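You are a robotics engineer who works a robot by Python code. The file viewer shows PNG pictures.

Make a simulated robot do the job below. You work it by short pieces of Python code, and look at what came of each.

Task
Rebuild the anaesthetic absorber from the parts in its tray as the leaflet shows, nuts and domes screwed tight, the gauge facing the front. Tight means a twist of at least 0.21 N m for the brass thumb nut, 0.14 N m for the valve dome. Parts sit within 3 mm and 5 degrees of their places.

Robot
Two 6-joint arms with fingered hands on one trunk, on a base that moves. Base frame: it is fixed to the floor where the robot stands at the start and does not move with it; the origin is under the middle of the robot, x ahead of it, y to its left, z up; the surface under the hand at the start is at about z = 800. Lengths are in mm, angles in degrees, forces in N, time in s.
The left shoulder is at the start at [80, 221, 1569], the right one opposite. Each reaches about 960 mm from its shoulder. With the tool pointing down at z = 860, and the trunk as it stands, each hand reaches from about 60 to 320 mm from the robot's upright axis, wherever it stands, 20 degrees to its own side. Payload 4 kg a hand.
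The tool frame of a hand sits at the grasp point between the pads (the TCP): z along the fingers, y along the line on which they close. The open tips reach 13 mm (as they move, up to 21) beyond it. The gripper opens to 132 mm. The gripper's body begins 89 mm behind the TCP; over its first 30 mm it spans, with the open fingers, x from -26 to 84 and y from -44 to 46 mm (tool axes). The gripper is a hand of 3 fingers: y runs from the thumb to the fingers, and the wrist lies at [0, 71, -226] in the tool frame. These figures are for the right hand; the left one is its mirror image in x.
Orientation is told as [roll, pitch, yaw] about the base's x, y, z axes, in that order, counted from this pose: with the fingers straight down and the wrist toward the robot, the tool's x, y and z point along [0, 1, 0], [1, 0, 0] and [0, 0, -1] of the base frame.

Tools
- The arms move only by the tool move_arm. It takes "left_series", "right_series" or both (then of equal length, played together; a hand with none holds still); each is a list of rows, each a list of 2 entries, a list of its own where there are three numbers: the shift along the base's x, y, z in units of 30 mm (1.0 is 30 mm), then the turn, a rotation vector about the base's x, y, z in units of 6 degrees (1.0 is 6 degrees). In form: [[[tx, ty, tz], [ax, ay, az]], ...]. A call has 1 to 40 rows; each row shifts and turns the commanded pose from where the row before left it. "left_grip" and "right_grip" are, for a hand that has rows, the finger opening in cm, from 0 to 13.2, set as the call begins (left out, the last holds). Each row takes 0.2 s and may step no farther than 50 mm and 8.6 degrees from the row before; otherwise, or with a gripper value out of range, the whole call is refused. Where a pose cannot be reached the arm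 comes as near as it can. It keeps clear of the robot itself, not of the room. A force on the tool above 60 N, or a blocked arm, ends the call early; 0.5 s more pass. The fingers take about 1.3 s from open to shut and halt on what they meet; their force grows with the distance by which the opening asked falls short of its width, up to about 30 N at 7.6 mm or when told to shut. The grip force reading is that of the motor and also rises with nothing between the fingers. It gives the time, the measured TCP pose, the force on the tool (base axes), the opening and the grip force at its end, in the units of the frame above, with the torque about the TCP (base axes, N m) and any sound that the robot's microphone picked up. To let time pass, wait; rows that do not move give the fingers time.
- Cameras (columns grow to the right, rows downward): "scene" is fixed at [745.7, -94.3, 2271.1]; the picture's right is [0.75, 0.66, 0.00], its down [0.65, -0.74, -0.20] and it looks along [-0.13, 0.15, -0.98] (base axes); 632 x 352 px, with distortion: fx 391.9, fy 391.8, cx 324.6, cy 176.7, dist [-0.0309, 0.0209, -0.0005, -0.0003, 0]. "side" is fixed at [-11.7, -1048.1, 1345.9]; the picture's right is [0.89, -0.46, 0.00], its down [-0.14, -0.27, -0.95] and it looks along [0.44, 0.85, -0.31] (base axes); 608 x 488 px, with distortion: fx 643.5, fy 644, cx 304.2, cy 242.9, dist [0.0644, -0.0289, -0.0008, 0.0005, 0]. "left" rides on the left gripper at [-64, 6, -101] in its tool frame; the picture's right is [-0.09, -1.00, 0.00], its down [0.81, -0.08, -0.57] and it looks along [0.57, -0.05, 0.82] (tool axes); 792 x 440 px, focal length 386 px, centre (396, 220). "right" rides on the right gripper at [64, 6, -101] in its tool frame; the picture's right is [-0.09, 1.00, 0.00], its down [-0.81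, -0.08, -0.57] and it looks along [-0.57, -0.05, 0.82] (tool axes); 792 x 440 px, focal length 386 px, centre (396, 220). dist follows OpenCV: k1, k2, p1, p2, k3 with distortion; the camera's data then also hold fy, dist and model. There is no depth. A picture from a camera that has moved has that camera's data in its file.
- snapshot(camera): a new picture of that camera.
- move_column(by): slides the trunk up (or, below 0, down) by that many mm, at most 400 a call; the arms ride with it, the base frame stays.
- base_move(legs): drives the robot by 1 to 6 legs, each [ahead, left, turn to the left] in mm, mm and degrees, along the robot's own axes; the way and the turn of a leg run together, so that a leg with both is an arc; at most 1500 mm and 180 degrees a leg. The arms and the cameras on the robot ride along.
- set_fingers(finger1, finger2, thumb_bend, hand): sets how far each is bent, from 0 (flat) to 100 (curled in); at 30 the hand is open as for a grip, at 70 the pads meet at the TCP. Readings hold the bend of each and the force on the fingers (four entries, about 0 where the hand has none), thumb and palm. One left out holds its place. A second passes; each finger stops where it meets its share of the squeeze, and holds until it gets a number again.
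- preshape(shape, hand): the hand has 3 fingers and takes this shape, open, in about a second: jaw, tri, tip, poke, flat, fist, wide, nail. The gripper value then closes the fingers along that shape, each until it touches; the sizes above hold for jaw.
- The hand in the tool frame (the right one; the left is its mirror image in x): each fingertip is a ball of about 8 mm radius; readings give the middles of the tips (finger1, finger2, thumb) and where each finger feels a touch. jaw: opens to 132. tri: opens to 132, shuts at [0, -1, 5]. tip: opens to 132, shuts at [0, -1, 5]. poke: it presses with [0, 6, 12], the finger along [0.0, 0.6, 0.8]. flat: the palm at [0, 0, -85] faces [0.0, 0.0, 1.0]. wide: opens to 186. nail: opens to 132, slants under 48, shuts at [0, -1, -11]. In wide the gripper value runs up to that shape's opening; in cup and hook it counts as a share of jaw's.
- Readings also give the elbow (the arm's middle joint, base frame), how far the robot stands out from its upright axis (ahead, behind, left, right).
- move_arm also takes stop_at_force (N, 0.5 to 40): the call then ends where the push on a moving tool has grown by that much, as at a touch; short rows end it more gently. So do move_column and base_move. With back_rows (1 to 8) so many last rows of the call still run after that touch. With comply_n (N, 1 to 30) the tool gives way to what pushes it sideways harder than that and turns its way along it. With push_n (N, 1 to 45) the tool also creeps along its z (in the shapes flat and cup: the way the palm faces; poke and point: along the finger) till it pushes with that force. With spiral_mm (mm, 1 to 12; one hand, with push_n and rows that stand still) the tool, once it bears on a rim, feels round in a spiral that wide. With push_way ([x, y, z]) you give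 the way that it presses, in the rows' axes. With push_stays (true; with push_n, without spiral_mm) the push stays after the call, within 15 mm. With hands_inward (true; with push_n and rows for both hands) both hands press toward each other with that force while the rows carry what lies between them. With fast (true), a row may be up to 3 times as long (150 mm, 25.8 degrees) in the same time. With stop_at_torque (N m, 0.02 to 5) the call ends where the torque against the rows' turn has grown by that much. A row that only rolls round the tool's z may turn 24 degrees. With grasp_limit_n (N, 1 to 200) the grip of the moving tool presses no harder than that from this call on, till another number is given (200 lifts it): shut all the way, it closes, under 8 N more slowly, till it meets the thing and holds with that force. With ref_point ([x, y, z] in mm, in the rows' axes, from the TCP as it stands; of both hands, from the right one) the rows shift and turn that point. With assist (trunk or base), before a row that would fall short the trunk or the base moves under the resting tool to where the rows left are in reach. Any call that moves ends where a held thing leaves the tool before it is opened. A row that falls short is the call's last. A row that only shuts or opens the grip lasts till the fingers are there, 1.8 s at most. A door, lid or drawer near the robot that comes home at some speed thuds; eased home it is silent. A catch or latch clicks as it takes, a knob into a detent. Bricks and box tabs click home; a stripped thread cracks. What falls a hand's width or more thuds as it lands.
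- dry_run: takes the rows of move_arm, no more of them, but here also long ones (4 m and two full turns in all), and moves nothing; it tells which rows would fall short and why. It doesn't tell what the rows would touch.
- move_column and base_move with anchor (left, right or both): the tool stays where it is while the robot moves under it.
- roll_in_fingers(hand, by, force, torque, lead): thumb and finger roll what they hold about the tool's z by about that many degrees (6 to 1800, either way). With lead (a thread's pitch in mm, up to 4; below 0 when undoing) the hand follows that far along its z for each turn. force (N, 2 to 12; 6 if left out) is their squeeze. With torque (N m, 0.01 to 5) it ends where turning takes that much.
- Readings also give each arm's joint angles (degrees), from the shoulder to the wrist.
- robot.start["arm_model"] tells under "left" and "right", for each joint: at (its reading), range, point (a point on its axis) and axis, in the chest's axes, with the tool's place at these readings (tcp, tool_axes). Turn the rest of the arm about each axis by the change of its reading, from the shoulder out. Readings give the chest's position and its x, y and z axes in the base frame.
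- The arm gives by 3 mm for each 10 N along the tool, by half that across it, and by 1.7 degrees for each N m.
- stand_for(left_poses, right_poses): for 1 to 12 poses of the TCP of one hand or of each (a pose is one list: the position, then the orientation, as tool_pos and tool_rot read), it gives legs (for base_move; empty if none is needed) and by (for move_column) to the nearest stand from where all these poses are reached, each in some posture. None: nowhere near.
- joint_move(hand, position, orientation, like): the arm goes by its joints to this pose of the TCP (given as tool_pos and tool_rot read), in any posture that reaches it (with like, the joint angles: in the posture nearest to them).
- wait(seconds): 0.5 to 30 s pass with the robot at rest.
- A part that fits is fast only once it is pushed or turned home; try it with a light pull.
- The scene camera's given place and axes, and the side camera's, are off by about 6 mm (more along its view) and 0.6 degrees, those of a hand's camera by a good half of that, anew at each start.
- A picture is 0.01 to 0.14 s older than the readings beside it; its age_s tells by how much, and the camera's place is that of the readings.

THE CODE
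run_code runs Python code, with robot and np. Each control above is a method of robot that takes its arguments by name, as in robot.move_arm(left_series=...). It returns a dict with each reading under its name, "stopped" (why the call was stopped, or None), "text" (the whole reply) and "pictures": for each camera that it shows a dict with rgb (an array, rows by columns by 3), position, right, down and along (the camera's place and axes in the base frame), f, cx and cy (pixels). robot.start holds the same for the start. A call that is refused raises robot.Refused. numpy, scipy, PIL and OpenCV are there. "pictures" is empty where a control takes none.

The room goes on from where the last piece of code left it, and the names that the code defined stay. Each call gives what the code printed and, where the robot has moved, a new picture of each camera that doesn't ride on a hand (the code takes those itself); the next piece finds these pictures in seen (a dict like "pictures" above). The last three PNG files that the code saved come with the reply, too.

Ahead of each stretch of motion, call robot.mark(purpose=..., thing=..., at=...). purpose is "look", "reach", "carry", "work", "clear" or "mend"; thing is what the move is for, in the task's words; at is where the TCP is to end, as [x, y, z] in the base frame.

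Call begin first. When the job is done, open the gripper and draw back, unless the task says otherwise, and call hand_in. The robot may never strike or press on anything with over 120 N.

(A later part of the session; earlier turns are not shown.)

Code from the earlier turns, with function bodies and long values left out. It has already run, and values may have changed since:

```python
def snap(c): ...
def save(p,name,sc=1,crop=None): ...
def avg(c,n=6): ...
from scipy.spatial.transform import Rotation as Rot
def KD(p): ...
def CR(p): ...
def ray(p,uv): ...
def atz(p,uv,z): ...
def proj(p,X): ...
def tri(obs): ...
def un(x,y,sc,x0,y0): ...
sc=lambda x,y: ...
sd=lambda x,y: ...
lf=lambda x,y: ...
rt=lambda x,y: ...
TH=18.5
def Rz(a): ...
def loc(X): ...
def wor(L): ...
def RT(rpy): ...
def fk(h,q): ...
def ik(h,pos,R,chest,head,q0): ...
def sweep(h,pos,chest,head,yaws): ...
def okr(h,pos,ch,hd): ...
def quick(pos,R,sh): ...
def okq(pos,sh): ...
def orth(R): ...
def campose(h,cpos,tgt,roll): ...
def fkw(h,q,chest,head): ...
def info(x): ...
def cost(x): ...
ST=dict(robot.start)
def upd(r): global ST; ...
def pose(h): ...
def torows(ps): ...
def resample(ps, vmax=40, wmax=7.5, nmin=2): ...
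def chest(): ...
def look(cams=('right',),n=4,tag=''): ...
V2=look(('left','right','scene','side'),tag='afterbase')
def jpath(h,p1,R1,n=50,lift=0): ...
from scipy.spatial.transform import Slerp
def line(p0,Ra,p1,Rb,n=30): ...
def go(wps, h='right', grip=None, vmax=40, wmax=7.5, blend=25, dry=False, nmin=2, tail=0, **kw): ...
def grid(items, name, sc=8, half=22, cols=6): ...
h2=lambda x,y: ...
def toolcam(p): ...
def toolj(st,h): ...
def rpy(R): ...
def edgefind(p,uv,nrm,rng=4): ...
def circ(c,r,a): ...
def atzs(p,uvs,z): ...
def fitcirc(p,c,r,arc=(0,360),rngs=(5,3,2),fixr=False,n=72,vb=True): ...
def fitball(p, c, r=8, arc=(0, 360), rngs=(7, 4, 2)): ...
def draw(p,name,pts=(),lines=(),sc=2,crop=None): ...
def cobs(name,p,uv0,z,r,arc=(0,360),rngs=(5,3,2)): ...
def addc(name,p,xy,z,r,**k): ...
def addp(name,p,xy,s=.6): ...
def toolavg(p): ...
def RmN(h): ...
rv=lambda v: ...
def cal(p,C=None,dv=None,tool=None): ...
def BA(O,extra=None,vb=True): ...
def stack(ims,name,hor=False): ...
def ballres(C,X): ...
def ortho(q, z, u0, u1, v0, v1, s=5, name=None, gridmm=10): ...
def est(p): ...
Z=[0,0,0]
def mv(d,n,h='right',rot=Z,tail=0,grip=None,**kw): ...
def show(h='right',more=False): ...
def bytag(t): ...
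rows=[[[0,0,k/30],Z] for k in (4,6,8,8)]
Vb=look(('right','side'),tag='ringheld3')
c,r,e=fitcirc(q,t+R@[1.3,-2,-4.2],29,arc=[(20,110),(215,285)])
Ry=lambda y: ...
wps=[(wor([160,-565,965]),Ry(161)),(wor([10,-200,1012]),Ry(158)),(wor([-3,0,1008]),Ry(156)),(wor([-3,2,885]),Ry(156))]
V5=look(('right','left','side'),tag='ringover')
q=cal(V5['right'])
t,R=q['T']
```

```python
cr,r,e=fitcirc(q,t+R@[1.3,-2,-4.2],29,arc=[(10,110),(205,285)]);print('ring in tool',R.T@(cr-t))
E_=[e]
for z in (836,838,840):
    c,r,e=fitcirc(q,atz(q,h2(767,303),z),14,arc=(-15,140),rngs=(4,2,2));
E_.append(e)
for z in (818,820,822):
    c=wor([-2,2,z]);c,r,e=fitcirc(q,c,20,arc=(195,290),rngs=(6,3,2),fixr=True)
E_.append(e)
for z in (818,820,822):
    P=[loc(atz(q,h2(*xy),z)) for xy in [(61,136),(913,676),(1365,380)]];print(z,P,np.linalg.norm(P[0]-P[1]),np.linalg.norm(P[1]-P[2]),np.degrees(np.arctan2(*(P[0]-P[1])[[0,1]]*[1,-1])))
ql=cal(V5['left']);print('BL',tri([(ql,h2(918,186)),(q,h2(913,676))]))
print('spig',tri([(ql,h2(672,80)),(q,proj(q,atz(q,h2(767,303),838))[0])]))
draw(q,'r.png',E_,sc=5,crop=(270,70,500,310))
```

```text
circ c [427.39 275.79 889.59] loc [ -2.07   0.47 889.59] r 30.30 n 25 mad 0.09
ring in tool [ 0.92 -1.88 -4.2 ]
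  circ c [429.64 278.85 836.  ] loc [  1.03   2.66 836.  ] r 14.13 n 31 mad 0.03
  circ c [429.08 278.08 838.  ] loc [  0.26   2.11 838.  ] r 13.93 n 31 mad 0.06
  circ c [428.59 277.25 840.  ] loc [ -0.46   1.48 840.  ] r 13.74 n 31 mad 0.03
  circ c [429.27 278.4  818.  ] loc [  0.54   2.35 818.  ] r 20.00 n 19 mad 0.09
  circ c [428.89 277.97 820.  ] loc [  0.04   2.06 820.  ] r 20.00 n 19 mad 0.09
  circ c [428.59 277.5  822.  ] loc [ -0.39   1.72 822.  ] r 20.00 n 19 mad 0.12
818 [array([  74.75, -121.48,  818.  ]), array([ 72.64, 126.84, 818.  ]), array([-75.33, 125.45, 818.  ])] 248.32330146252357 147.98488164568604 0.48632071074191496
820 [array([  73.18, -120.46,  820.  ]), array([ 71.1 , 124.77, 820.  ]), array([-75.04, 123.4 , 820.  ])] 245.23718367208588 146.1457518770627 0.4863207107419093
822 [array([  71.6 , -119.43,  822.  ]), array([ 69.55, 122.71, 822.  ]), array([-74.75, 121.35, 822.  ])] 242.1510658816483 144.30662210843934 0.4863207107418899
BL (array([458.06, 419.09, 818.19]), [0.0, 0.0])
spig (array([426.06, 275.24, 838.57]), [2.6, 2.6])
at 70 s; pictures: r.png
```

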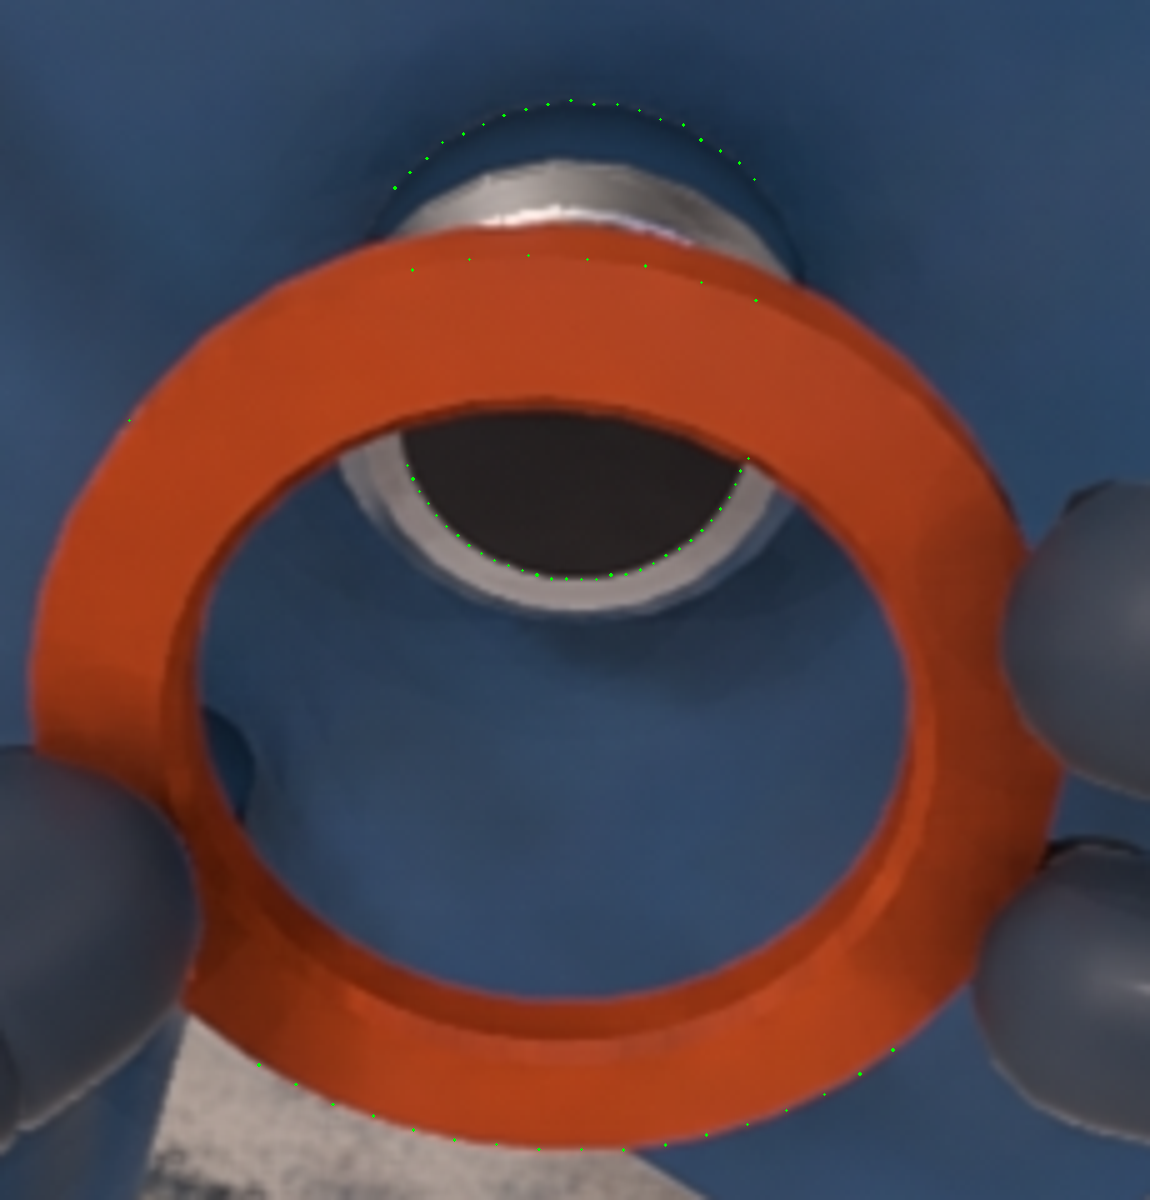

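```python
SP=wor([0.5,2.3,818]);ringT=np.array([0.9,-1.9,-4.2])
off=pose('right')[0]-t
Rg=Ry(156);tg=SP-Rg@ringT+off
robot.mark(purpose='carry',thing='seal ring',at=[round(tg[0]),round(tg[1]),820])
go([(np.r_[tg[:2],866],Rg),(np.r_[tg[:2],847],Rg)],vmax=16,blend=10)
V=look(('right',),tag='ringover2');q=cal(V['right']);t,R=q['T'];print(t,rpy(R))
cr,r,e=fitcirc(q,t+R@ringT,29,arc=[(10,110),(205,285)]);print('ring in tool',R.T@(cr-t))
c,r,e2=fitcirc(q,wor([0.5,2.3,837.5]),14,arc=(-30,160),rngs=(5,2,2))
draw(q,'r.png',[e,e2],sc=4,crop=(220,70,560,320))
```

```text
t 71.5 right pos [427.9 282.2 846.4] loc [  0.45   6.39 846.4 ] rot [-0.2, 0.2, 156.0] F [0.0, -0.5, -0.7] T [-0.03, -0.04, -0.02] w 43.2 gf 4.9
   q [-52.4, 27.0, 0.0, 64.0, -40.2, -93.5, -86.9] chz 1420.8 tips [[11.5, 30.4, -11.5], [-11.9, 28.0, -10.3], [-0.5, -30.2, -12.2]] ff [2.0, 1.5, 0.0, 0.0, 3.4, 0.1] bend [60.0, 61.0, 48.0]
   | right_touch: [[8.3, 26.3, -3.5], [-7.6, 24.8, -3.1], [-3.7, -30.3, -1.9]]
   | right joints allow a turn about the tool's z of: [60.0, -80.0]
[427.4  282.37 846.25] [ -0.22   0.25 156.04]
  circ c [429.15 280.73 850.46] loc [  1.17   4.6  850.46] r 30.20 n 26 mad 0.15
ring in tool [ 0.78 -2.28 -4.2 ]
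  circ c [429.27 279.15 837.5 ] loc [  0.79   3.06 837.5 ] r 14.19 n 38 mad 0.07
at 72 s; pictures: scene, side, r.png
```

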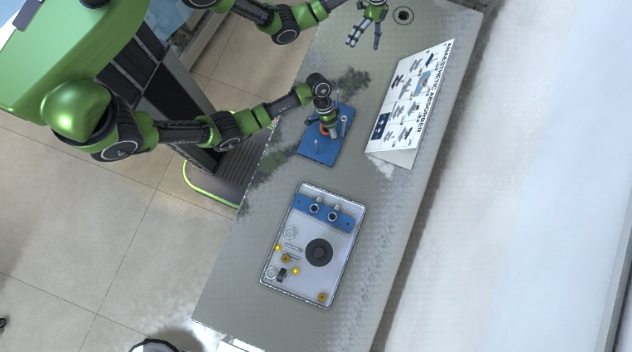

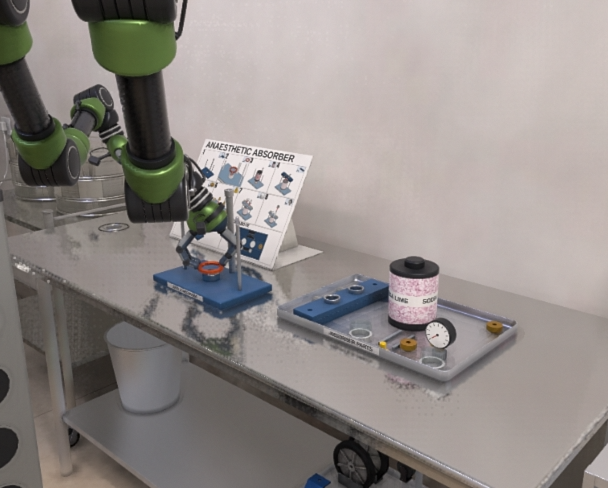

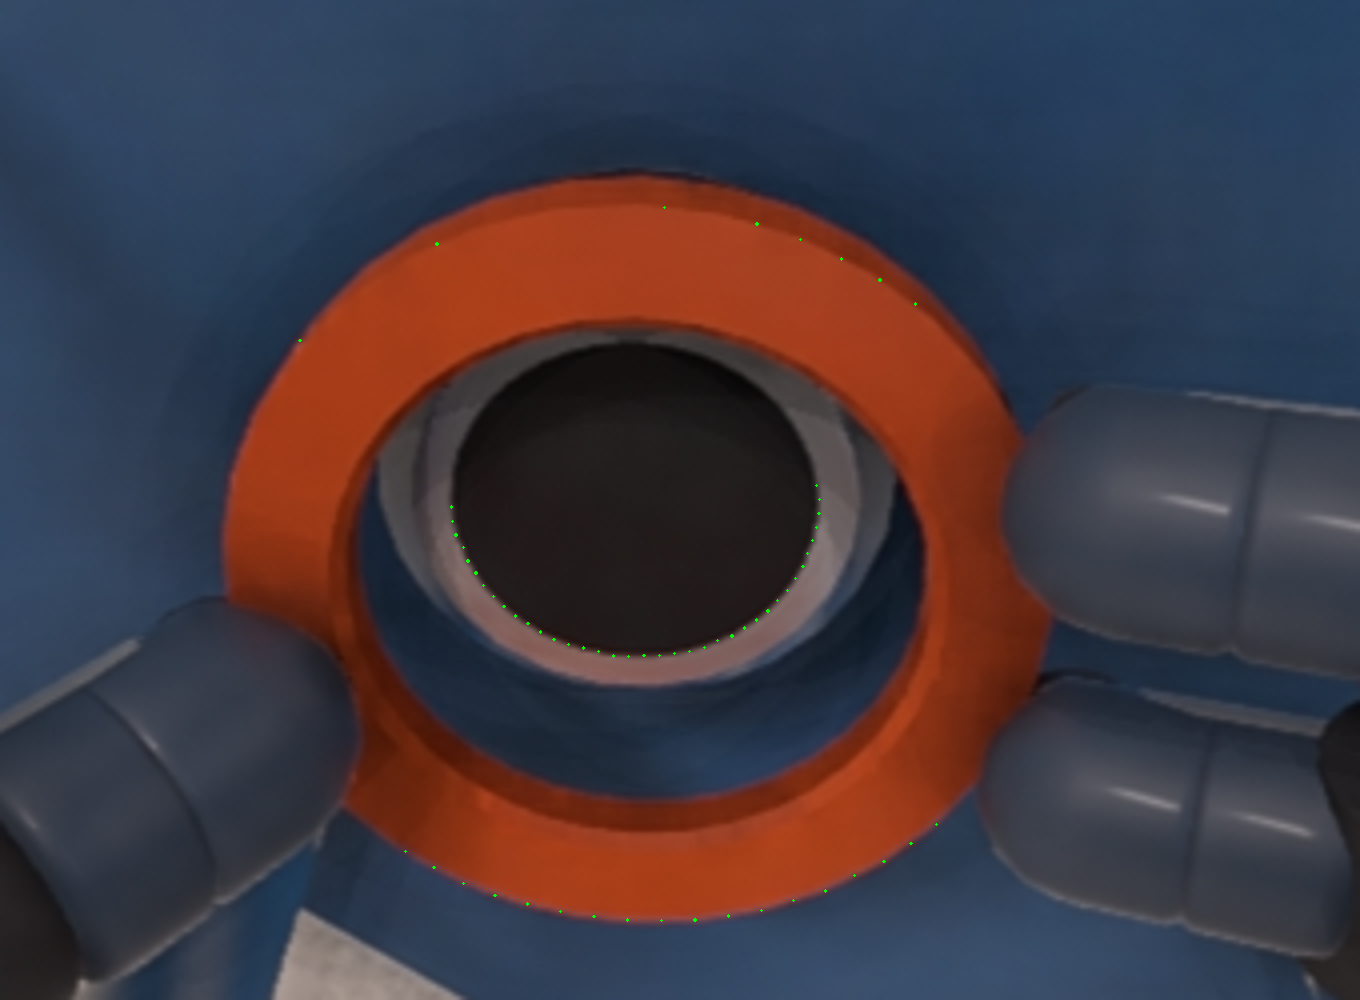

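```python
def lv(u,v,z=0): return Rz(TH)@np.array([u,v,z],float)
def rows_of(ds): return [[(np.array(d,float)/30).tolist(),Z] for d in ds]
rows=rows_of([lv(-0.5,-1.6,-4)]+[[0,0,-4]]*5+[[0,0,-2]]*3)
upd(robot.move_arm(right_series=rows,stop_at_force=2.5));show()
V=look(('right',),tag='ringset');q=cal(V['right']);t,R=q['T'];print(t,rpy(R))
draw(q,'r.png',sc=4,crop=(220,70,560,320))
```

```text
t 73.2 right pos [428.2 277.7 830.1] loc [ -0.69   2.02 830.1 ] rot [0.3, 0.2, 156.0] F [1.3, 3.8, -0.9] T [-0.02, -0.04, 0.01] w 43.2 gf 5.4
   q [-52.2, 27.0, 0.0, 61.6, -39.9, -91.9, -85.8] chz 1421.0 tips [[11.5, 30.4, -11.5], [-11.9, 28.0, -10.3], [-0.5, -30.2, -12.2]] ff [2.1, 1.7, 0.0, 0.0, 3.1, 0.0] bend [60.0, 61.0, 48.0]
   | right_touch: [[6.9, 25.9, -3.5], [-6.7, 25.1, -3.1], [-1.1, -29.9, -2.1]]
   | right joints allow a turn about the tool's z of: [260.0, -80.0]
   | stopped in row 6 (right hand): the force on the tool changed by as much as was asked; the commanded pose now lies on the row's line, as far along as the tool got
[427.54 278.46 831.61] [  0.27   0.13 156.03]
at 73 s; pictures: scene, side, r.png
```

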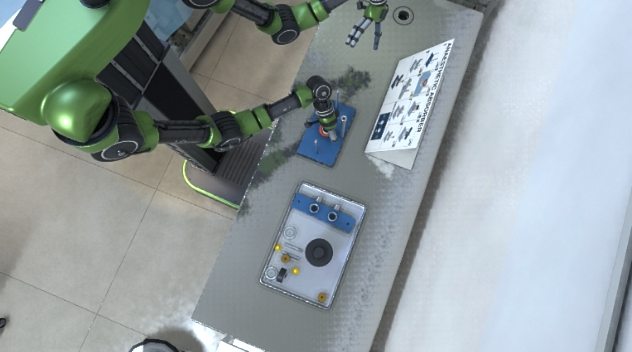

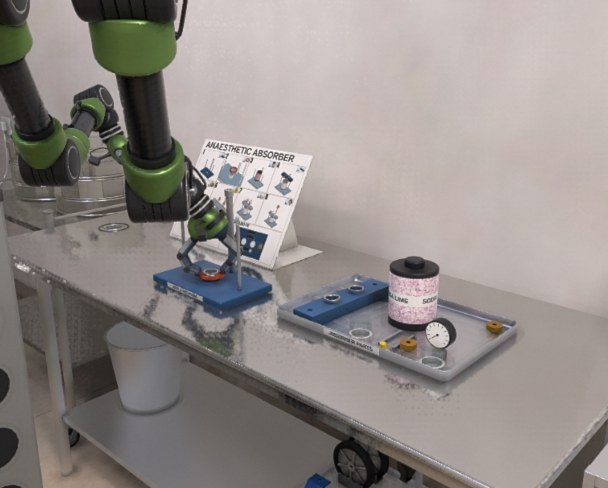

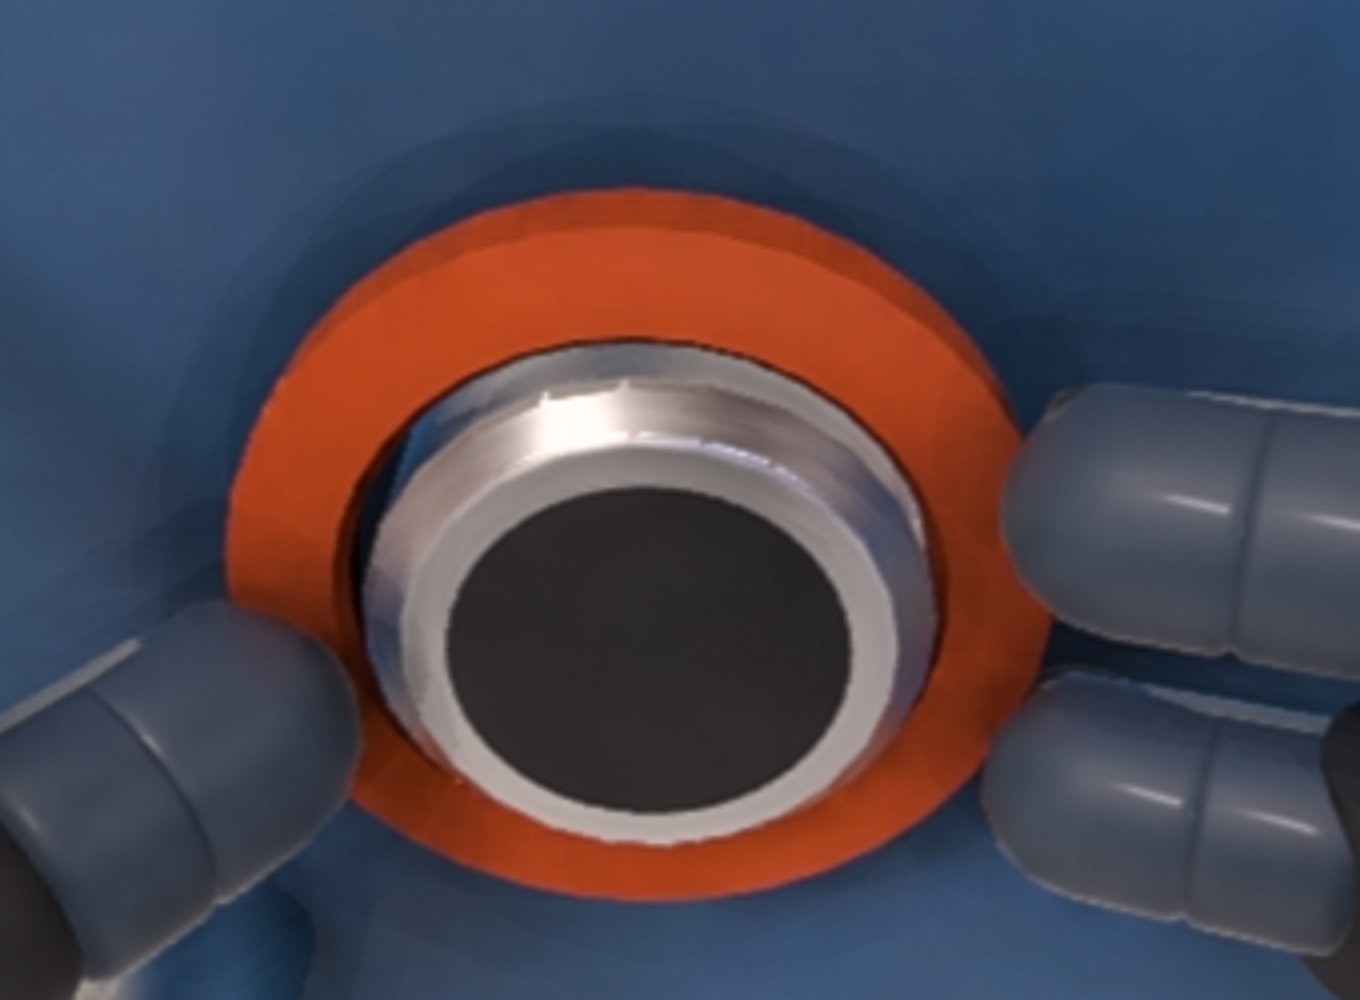

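```python
rows=rows_of([[0.2,1.3,-1]]+[[0,0,-3]]*3+[[0,0,-1.5]]*3)
upd(robot.move_arm(right_series=rows,stop_at_force=6));show()
V=look(('right',),tag='ringset');q=cal(V['right']);t,R=q['T'];print(t,rpy(R))
draw(q,'r.png',sc=4,crop=(220,70,560,320))
```

```text
t 75.2 right pos [428.  279.7 822.5] loc [ -0.25   3.98 822.5 ] rot [0.2, 0.2, 155.9] F [0.4, -0.6, 1.1] T [-0.04, -0.04, 0.02] w 43.6 gf 4.9
   q [-52.4, 27.7, 0.0, 58.9, -40.1, -90.5, -84.3] chz 1421.7 tips [[11.5, 30.4, -11.5], [-11.9, 28.0, -10.3], [-0.1, -29.9, -13.3]] ff [1.9, 1.4, 0.1, 0.1, 4.9, 0.0] bend [61.0, 61.0, 48.0]
   | right_touch: [[8.5, 25.9, -3.3], [-6.8, 25.1, -2.8], [-0.9, -29.5, -3.3]]
   | right joints allow a turn about the tool's z of: [260.0, -80.0]
   | stopped in row 7 (right hand): the force on the tool changed by as much as was asked; the commanded pose now lies on the row's line, as far along as the tool got
[427.3  279.88 822.74] [  0.21   0.24 155.95]
at 75 s; pictures: scene, side, r.png
```

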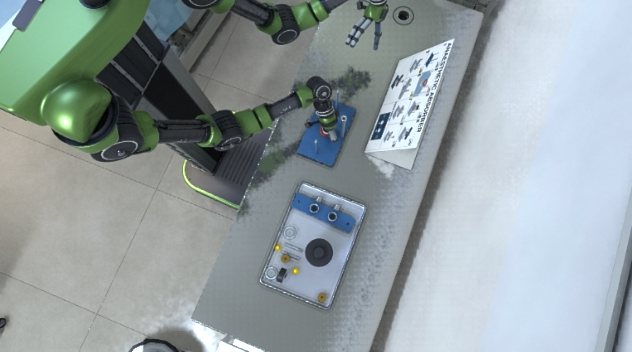

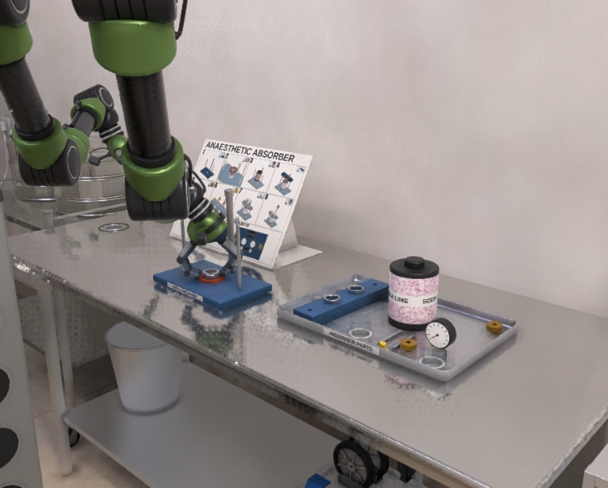

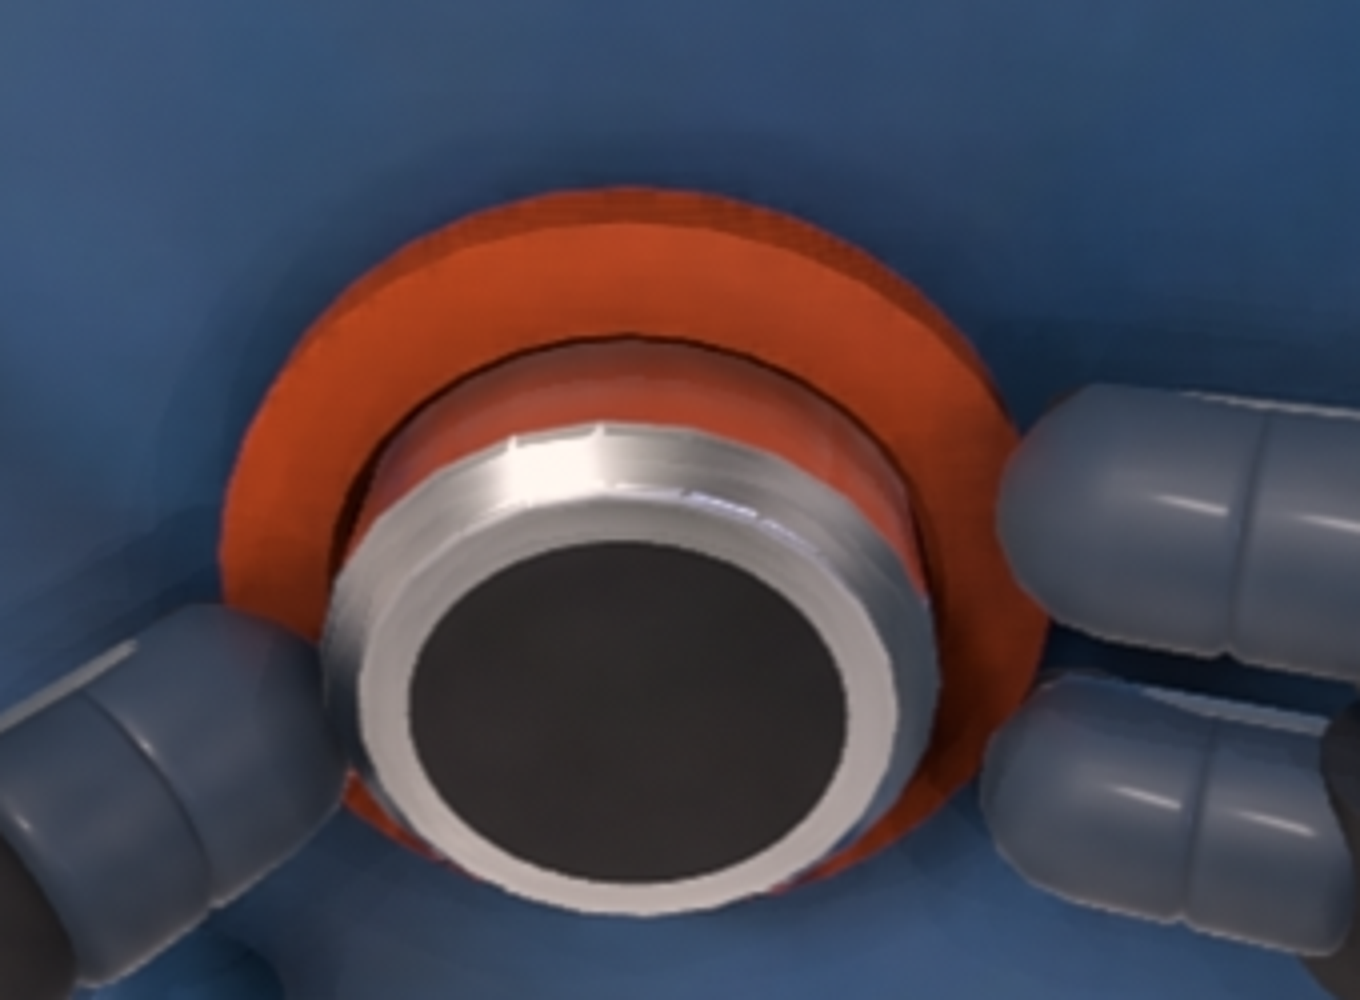

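```python
robot.mark(purpose='clear',thing='seal ring',at=[427,279,900])
rows=rows_of([Z,Z,[0,0,4],[0,0,10],[0,0,20],[0,0,25],[0,0,18]])
upd(robot.move_arm(right_series=rows,right_grip=4.9,grasp_limit_n=200));show()
V6=look(('right','left','side'),tag='ringdone');q=cal(V6['right']);t,R=q['T'];print(t,rpy(R))
c,r,e2=fitcirc(q,wor([0.5,2.3,838]),14,rngs=(5,2,2))
for z in (824,826,828): cr,r,e=fitcirc(q,np.r_[c[:2],z],29,arc=[(-60,20),(110,300)],rngs=(5,2,2))
draw(q,'r.png',[e,e2]);draw(V6['left'],'l.png',sc=8,crop=(290,0,420,110));
```

```text
t 77.5 right pos [427.6 281.1 897.3] loc [ -0.18   5.44 897.3 ] rot [0.2, 0.1, 155.9] F [-1.1, 0.0, -0.4] T [0.0, 0.0, 0.0] w 48.8 gf 0.1
   q [-52.3, 27.0, 0.0, 72.7, -40.9, -100.4, -92.9] chz 1421.7 tips [[12.4, 32.8, -10.4], [-11.9, 32.0, -10.1], [0.2, -33.3, -11.8]] ff [0.1, 0.1, 0.0, 0.0, 0.0, 0.0] bend [58.0, 58.0, 48.0]
   | right joints allow a turn about the tool's z of: [30.0, -80.0]
[427.7  281.37 898.16] [  0.15   0.19 155.93]
  circ c [429.17 278.14 838.  ] loc [  0.37   2.13 838.  ] r 14.05 n 72 mad 0.10
  circ c [429.74 278.85 824.  ] loc [  1.14   2.63 824.  ] r 29.65 n 47 mad 0.09
  circ c [429.32 278.24 826.  ] loc [  0.54   2.18 826.  ] r 29.29 n 47 mad 0.09
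  circ c [428.91 277.64 828.  ] loc [ -0.04   1.75 828.  ] r 28.94 n 48 mad 0.08
at 78 s; pictures: scene, side, r.png, l.png
```

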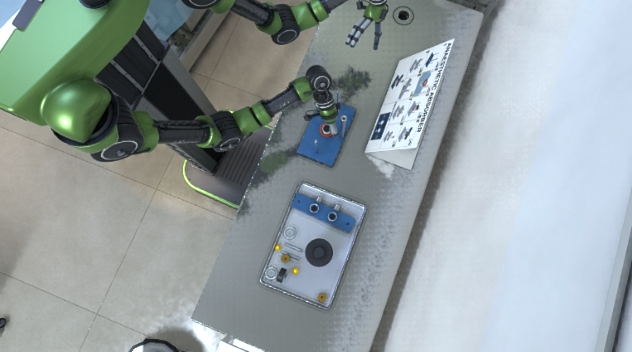

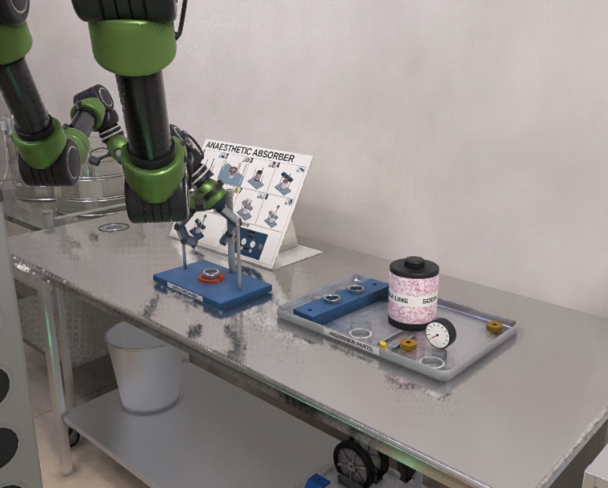

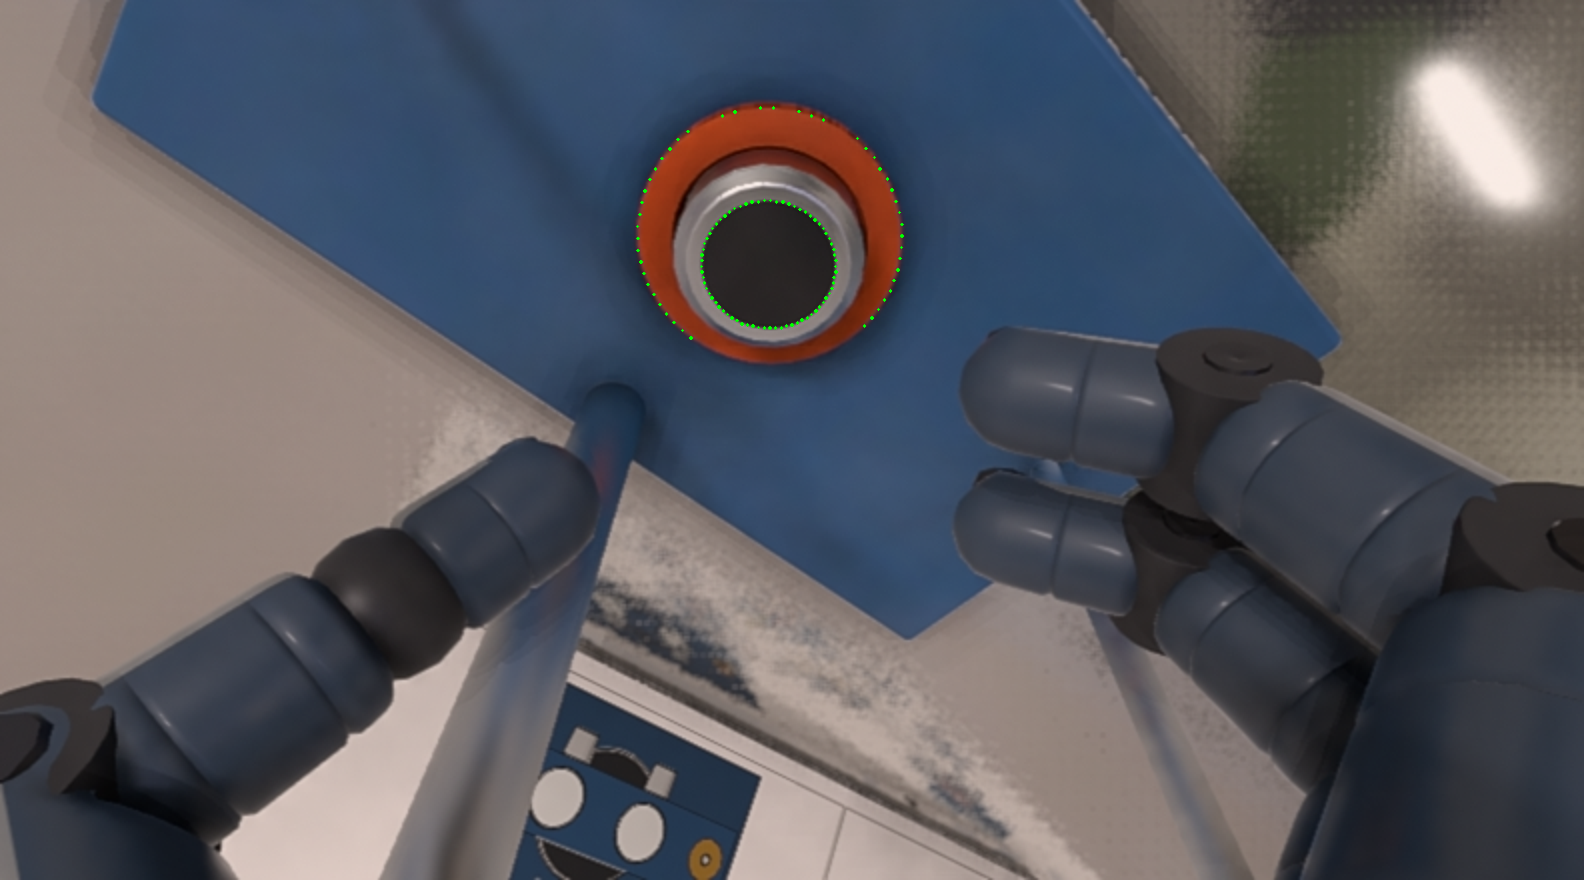

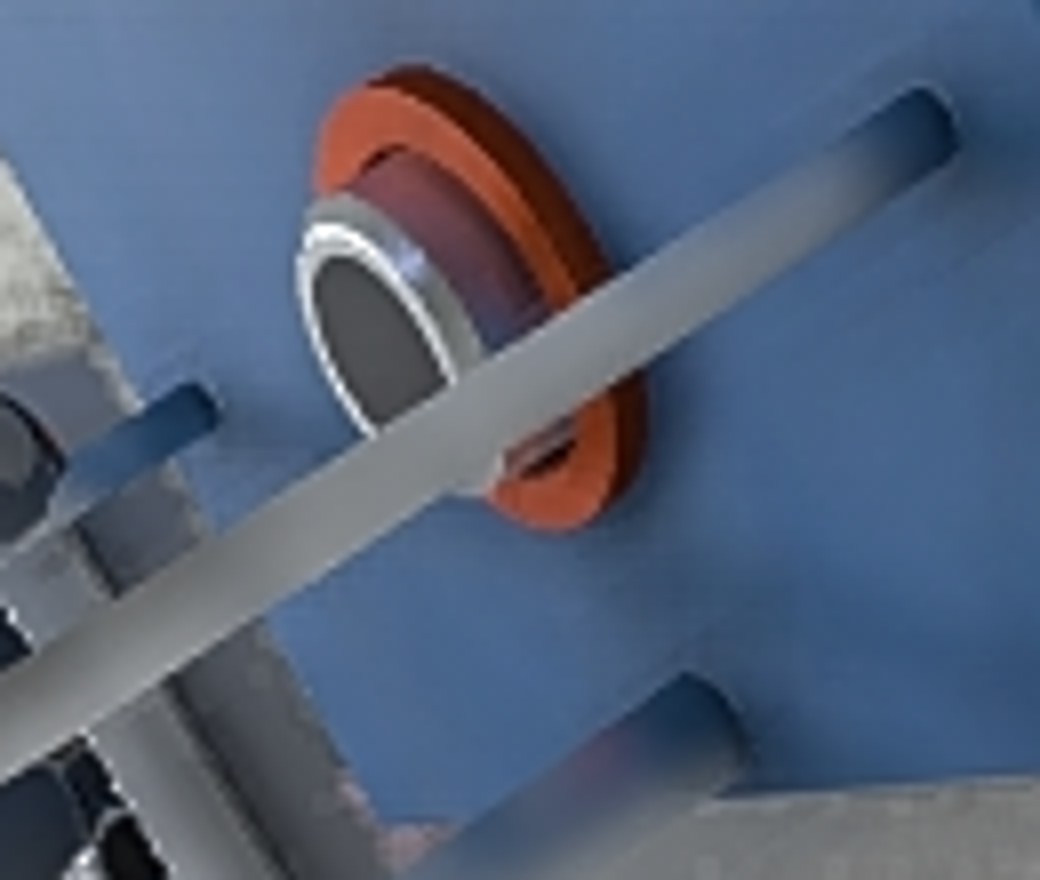

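```python
def jcheck(wps,h='right',start=None):
    ch,hd=chest();q=np.array(ST[h+'_joint angles']);ps=[start or pose(h)]+wps
    for a,b in zip(ps[:-1],ps[1:]):
        worst=0;em=0
        for p,R in line(np.array(a[0],float),a[1],*b,n=7)[1:]:
            q,e=ik(h,p,R,ch,hd,q);em=max(em,e);worst=max(worst,abs(q[5]))
        _,_,pts=fkw(h,q,ch,hd)
        print(loc(b[0]).round(),rpy(b[1]).round(),'q',q.round(),'err %.1f'%em,'maxj6 %.0f'%worst,'elbow',loc(pts[3]).round(),'wrist',loc(pts[5]).round())
W=lambda u,v,z,y:(wor([u,v,z]),Ry(y))
jcheck([W(0,0,1010,156),W(157,-444,990,150),W(157,-444,905,150),W(150,-430,990,152),W(20,-150,1100,170),W(0,0,1100,170),W(0,2,950,160)])
jcheck([W(0,0,1010,156),W(157,-444,990,150),W(157,-444,905,150),W(150,-430,965,152),W(-78,-150,970,165),W(-78,-60,970,165),W(0,2,960,160)])
q2=cal(V2['right'])
for z in (920,922,924): fitcirc(q2,wor([156.6,-443.6,z]),47,arc=(200,340))
fitcirc(q2,wor([156.6,-443.6,935.7]),18)
```

```text
[   0.    0. 1010.] [  0.   0. 156.] q [ -51.   30.    0.   86.  -44. -112. -105.] err 0.0 maxj6 112 elbow [-254. -204. 1118.] wrist [ -52.   48. 1236.]
[ 157. -444.  990.] [  0.   0. 150.] q [   1.   23.    0.   94.  -28.  -88. -139.] err 0.0 maxj6 110 elbow [-211. -382. 1093.] wrist [ 110. -391. 1216.]
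[ 157. -444.  905.] [  0.   0. 150.] q [   1.   20.    0.   84.  -29.  -76. -133.] err 0.0 maxj6 86 elbow [-230. -381. 1083.] wrist [ 110. -391. 1131.]
[ 150. -430.  990.] [  0.   0. 152.] q [  -0.   22.    0.   96.  -28.  -88. -140.] err 0.0 maxj6 88 elbow [-219. -378. 1089.] wrist [ 101. -379. 1216.]
[  20. -150. 1100.] [  0.   0. 170.] q [ -37.   23.    0.  115.  -39. -113. -139.] err 0.0 maxj6 113 elbow [-246. -268. 1093.] wrist [ -42. -116. 1326.]
[   0.    0. 1100.] [  0.   0. 170.] q [ -51.   34.    0.   96.  -44. -114. -125.] err 0.0 maxj6 114 elbow [-241. -189. 1134.] wrist [ -62.   34. 1326.]
[ -0.   2. 950.] [  0.   0. 160.] q [ -52.   27.    0.   81.  -41. -104. -102.] err 0.0 maxj6 112 elbow [-266. -217. 1106.] wrist [ -55.   46. 1176.]
[   0.    0. 1010.] [  0.   0. 156.] q [ -51.   30.    0.   86.  -44. -112. -105.] err 0.0 maxj6 112 elbow [-254. -204. 1118.] wrist [ -52.   48. 1236.]
[ 157. -444.  990.] [  0.   0. 150.] q [   1.   23.    0.   94.  -28.  -88. -139.] err 0.0 maxj6 110 elbow [-211. -382. 1093.] wrist [ 110. -391. 1216.]
[ 157. -444.  905.] [  0.   0. 150.] q [   1.   20.    0.   84.  -29.  -76. -133.] err 0.0 maxj6 86 elbow [-230. -381. 1083.] wrist [ 110. -391. 1131.]
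[ 150. -430.  965.] [  0.   0. 152.] q [  -0.   21.    0.   93.  -28.  -85. -139.] err 0.0 maxj6 85 elbow [-226. -378. 1085.] wrist [ 101. -379. 1191.]
[ -78. -150.  970.] [  0.   0. 165.] q [ -46.    3.    0.  118.  -41. -107. -118.] err 0.0 maxj6 107 elbow [-353. -335. 1050.] wrist [-137. -111. 1196.]
[-78. -60. 970.] [  0.   0. 165.] q [ -55.   13.    0.  106.  -43. -110. -111.] err 0.0 maxj6 110 elbow [-323. -279. 1065.] wrist [-137.  -21. 1196.]
[ -0.   2. 960.] [  0.   0. 160.] q [ -52.   27.    0.   82.  -41. -105. -103.] err 0.0 maxj6 109 elbow [-264. -216. 1107.] wrist [ -55.   46. 1186.]
  circ c [718.46 -95.06 920.  ] loc [ 156.29 -443.58  920.  ] r 48.08 n 26 mad 0.09
  circ c [718.18 -94.12 922.  ] loc [ 156.32 -442.6   922.  ] r 47.43 n 26 mad 0.07
  circ c [717.92 -93.08 924.  ] loc [ 156.41 -441.53  924.  ] r 46.85 n 26 mad 0.06
  circ c [718.39 -95.35 935.7 ] loc [ 156.13 -443.83  935.7 ] r 16.68 n 71 mad 0.11
at 78 s; pictures: none, as the robot has not moved
```

```python
robot.mark(purpose='reach',thing='canister',at=[718,-95,905])
go([W(0,0,1012,156),W(40,-160,1012,156),W(156.3,-443.6,990,156),W(156.3,-443.6,965,156)],grip=13.2,blend=30)
upd(robot.preshape(shape='jaw',hand='right'))
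V7=look(('right','side','scene'),tag='overcan');q=cal(V7['right']);t,R=q['T'];print(t,rpy(R))
E_=[]
for z in (920,922): c,r,e=fitcirc(q,wor([156.3,-443.6,z]),48,arc=[(-10,130)]);E_.append(e)
c,r,e=fitcirc(q,wor([156.3,-443.6,935.7]),16.7);E_.append(e)
draw(q,'r.png',E_);
```

```text
t 81.4 right pos [ 718.8 -100.3  967.8] loc [ 154.95 -448.65  967.8 ] rot [-0.1, -0.2, 155.9] F [-0.3, 0.6, 1.1] T [-0.01, 0.02, 0.0] w 131.4 gf 0.1
   q [2.2, 20.6, 0.0, 94.6, -24.4, -83.3, -144.0] chz 1421.4 tips [[12.2, 73.9, 5.5], [-11.9, 73.3, 5.1], [-0.1, -74.3, 3.9]] ff [0.0, 0.1, 0.1, 0.0, 0.0, 0.0] bend [30.0, 30.0, 30.0]
   | right joints allow a turn about the tool's z of: [60.0, -20.0]
[717.86 -99.03 967.5 ] [ -0.02  -0.19 155.95]
  circ c [719.19 -94.16 920.  ] loc [ 157.27 -442.95  920.  ] r 47.44 n 25 mad 0.09
  circ c [718.76 -94.96 922.  ] loc [ 156.61 -443.57  922.  ] r 46.73 n 25 mad 0.14
  circ c [719.36 -94.28 935.7 ] loc [ 157.39 -443.12  935.7 ] r 17.06 n 72 mad 0.11
at 82 s; pictures: scene, side, r.png
```

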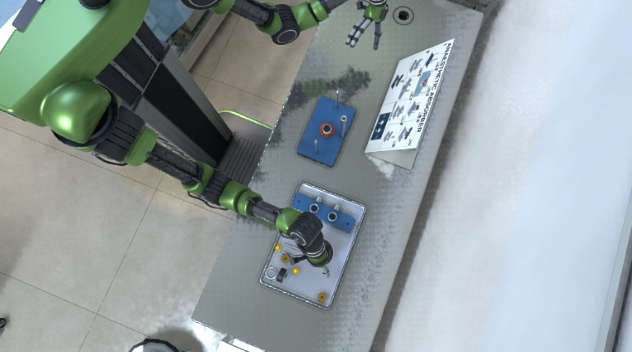

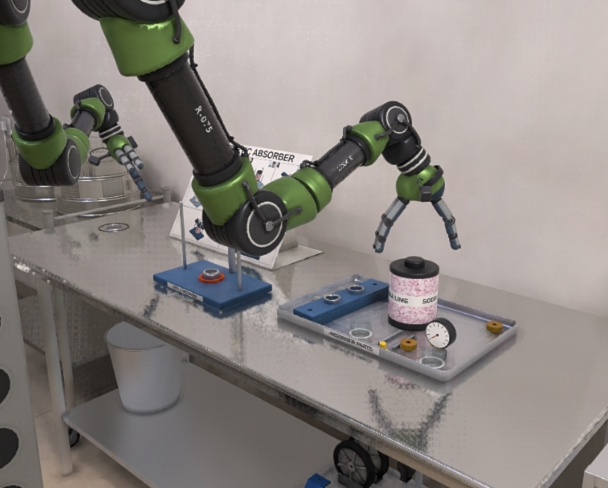

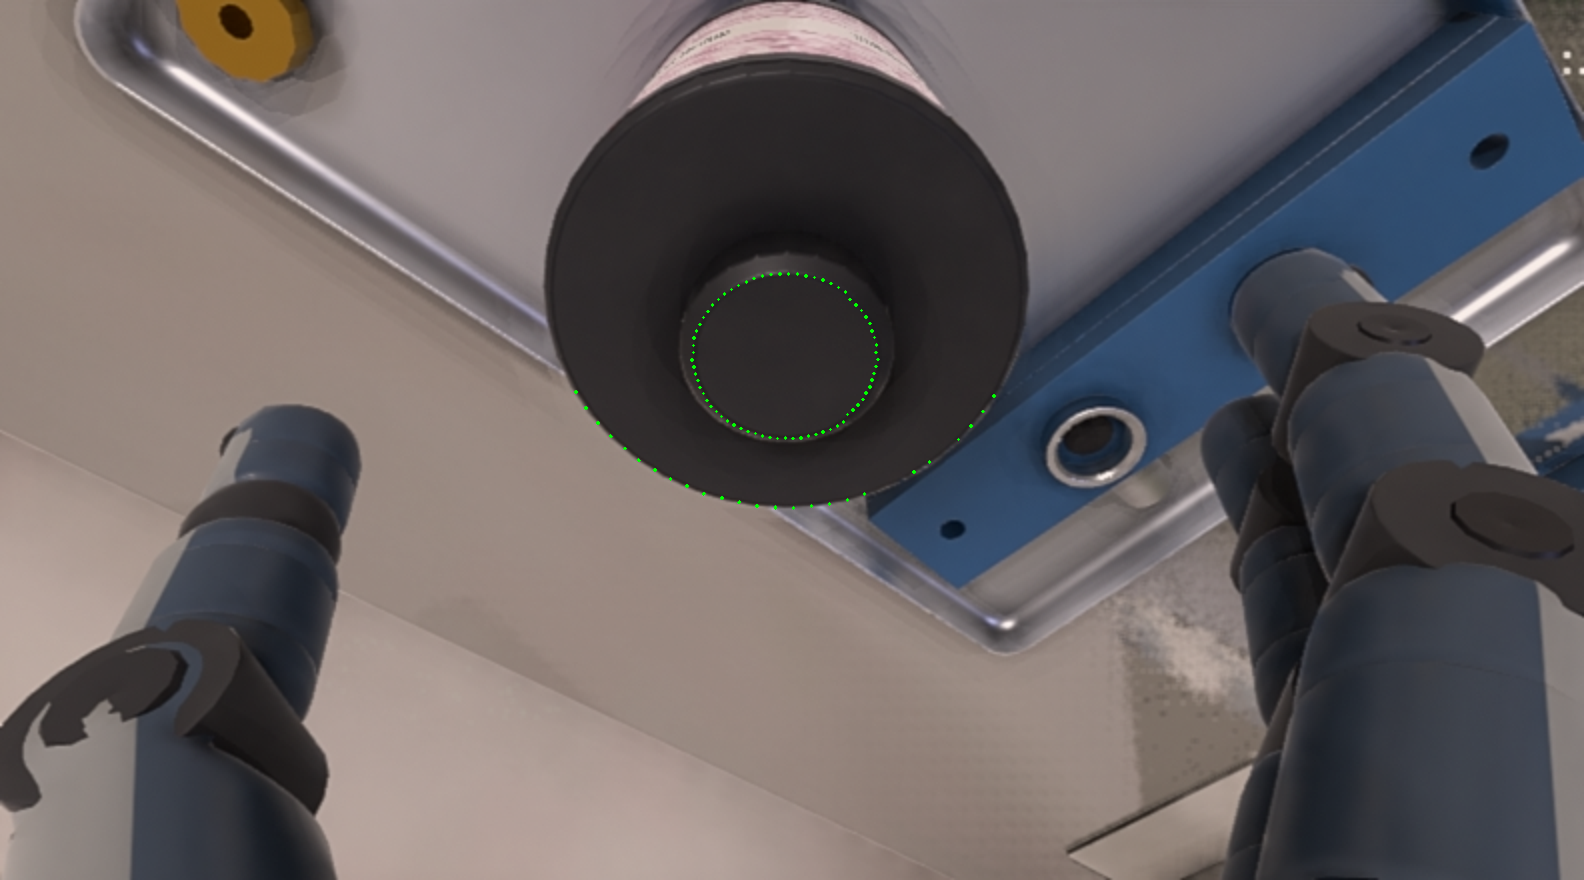

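```python
CMD={'right':pose('right'),'left':pose('left')}
def arm(rows,h='right',grip=None,**kw):
    a={h+'_series':rows}
    if grip is not None: a[h+'_grip']=grip
    r=upd(robot.move_arm(**a,**kw));p,R=CMD[h]
    if not r['stopped']:
        for d,w in rows: p=p+np.array(d)*30;R=rv(np.array(w)*6)@R
        pm,Rm=pose(h)
        if 'push_n' in kw or 'comply_n' in kw or 'ref_point' in kw: p,R=pm,Rm
        else: p=p+.35*(pm-p);R=Slerp([0,1],Rot.from_matrix([R,Rm]))(.35).as_matrix()
    else: p,R=pose(h)
    CMD[h]=(p,R);show(h);return r
def sync(h='right'): CMD[h]=pose(h)
def path(wps,h='right',vmax=40,wmax=7.5,blend=25,nmin=2):
    ps=[CMD[h]]+[(np.array(p,float),R) for p,R in wps];dense=[ps[0]]
    for a,b in zip(ps[:-1],ps[1:]):
        n=int(max(np.linalg.norm(b[0]-a[0])/2,np.degrees(Rot.from_matrix(b[1]@a[1].T).magnitude())/.6,2))+1
        dense+=line(*a,*b,n=n)[1:]
    if len(ps)>2 and blend:
        P=np.array([p for p,R in dense]);k=int(blend/2);Q=P.copy()
        for i in range(len(P)):
            m=min(k,i,len(P)-1-i);Q[i]=P[i-m:i+m+1].mean(0)
        dense=[(q,R) for q,(p,R) in zip(Q,dense)]
    return torows(resample(dense,vmax,wmax,nmin))
def go(wps,h='right',grip=None,vmax=40,wmax=7.5,blend=25,dry=False,nmin=2,tail=0,pre=0,**kw):
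    rows=[[Z,Z]]*pre+path(wps,h,vmax,wmax,blend,nmin)+[[Z,Z]]*tail
    if dry: print(len(rows),robot.dry_run(**{h+'_series':rows})['text']);return
    return arm(rows,h,grip,**kw)
def mv(d,n,h='right',rot=Z,tail=0,grip=None,**kw):
    return arm([[(np.array(d,float)/n/30).tolist(),(np.array(rot,float)/n/6).tolist()]]*n+[[Z,Z]]*tail,h,grip,**kw)
CMD['right']=(t+lv(0,1,0),R)
CAN=wor([157.2,-443.2,906]);Rg=Ry(156)
go([(CAN-Rg@[0,.7,0]+[0,0,30],Rg),(CAN-Rg@[0,.7,0],Rg)],grip=11.6,vmax=25,blend=10)
V=look(('right',),tag='canpre');q=cal(V['right']);t,R=q['T'];print(t,rpy(R))
c,r,e=fitcirc(q,wor([157.2,-443.2,935.7]),17,rngs=(9,5,3,2));print('boss in tool',R.T@(c-t))
draw(q,'r.png',[e]);
```

```text
t 83.8 right pos [720.2 -92.9 907.3] loc [ 158.62 -442.08  907.3 ] rot [-0.1, -0.2, 156.0] F [0.4, -0.5, -0.7] T [0.0, 0.0, 0.0] w 115.1 gf 0.0
   q [1.5, 18.8, 0.0, 86.8, -25.6, -74.8, -139.3] chz 1421.4 tips [[12.3, 66.3, 4.5], [-11.2, 66.0, 5.1], [-0.8, -66.4, 4.1]] ff [0.0, 0.0, 0.0, 0.1, 0.0, 0.1] bend [35.0, 35.0, 35.0]
   | right joints allow a turn about the tool's z of: [80.0, -30.0]
[719.69 -92.93 907.13] [ -0.04  -0.2  155.99]
  circ c [719.58 -92.71 935.7 ] loc [ 158.1 -441.7  935.7] r 17.63 n 63 mad 0.07
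boss in tool [ -0.18   0.29 -28.57]
at 84 s; pictures: scene, side, r.png
```

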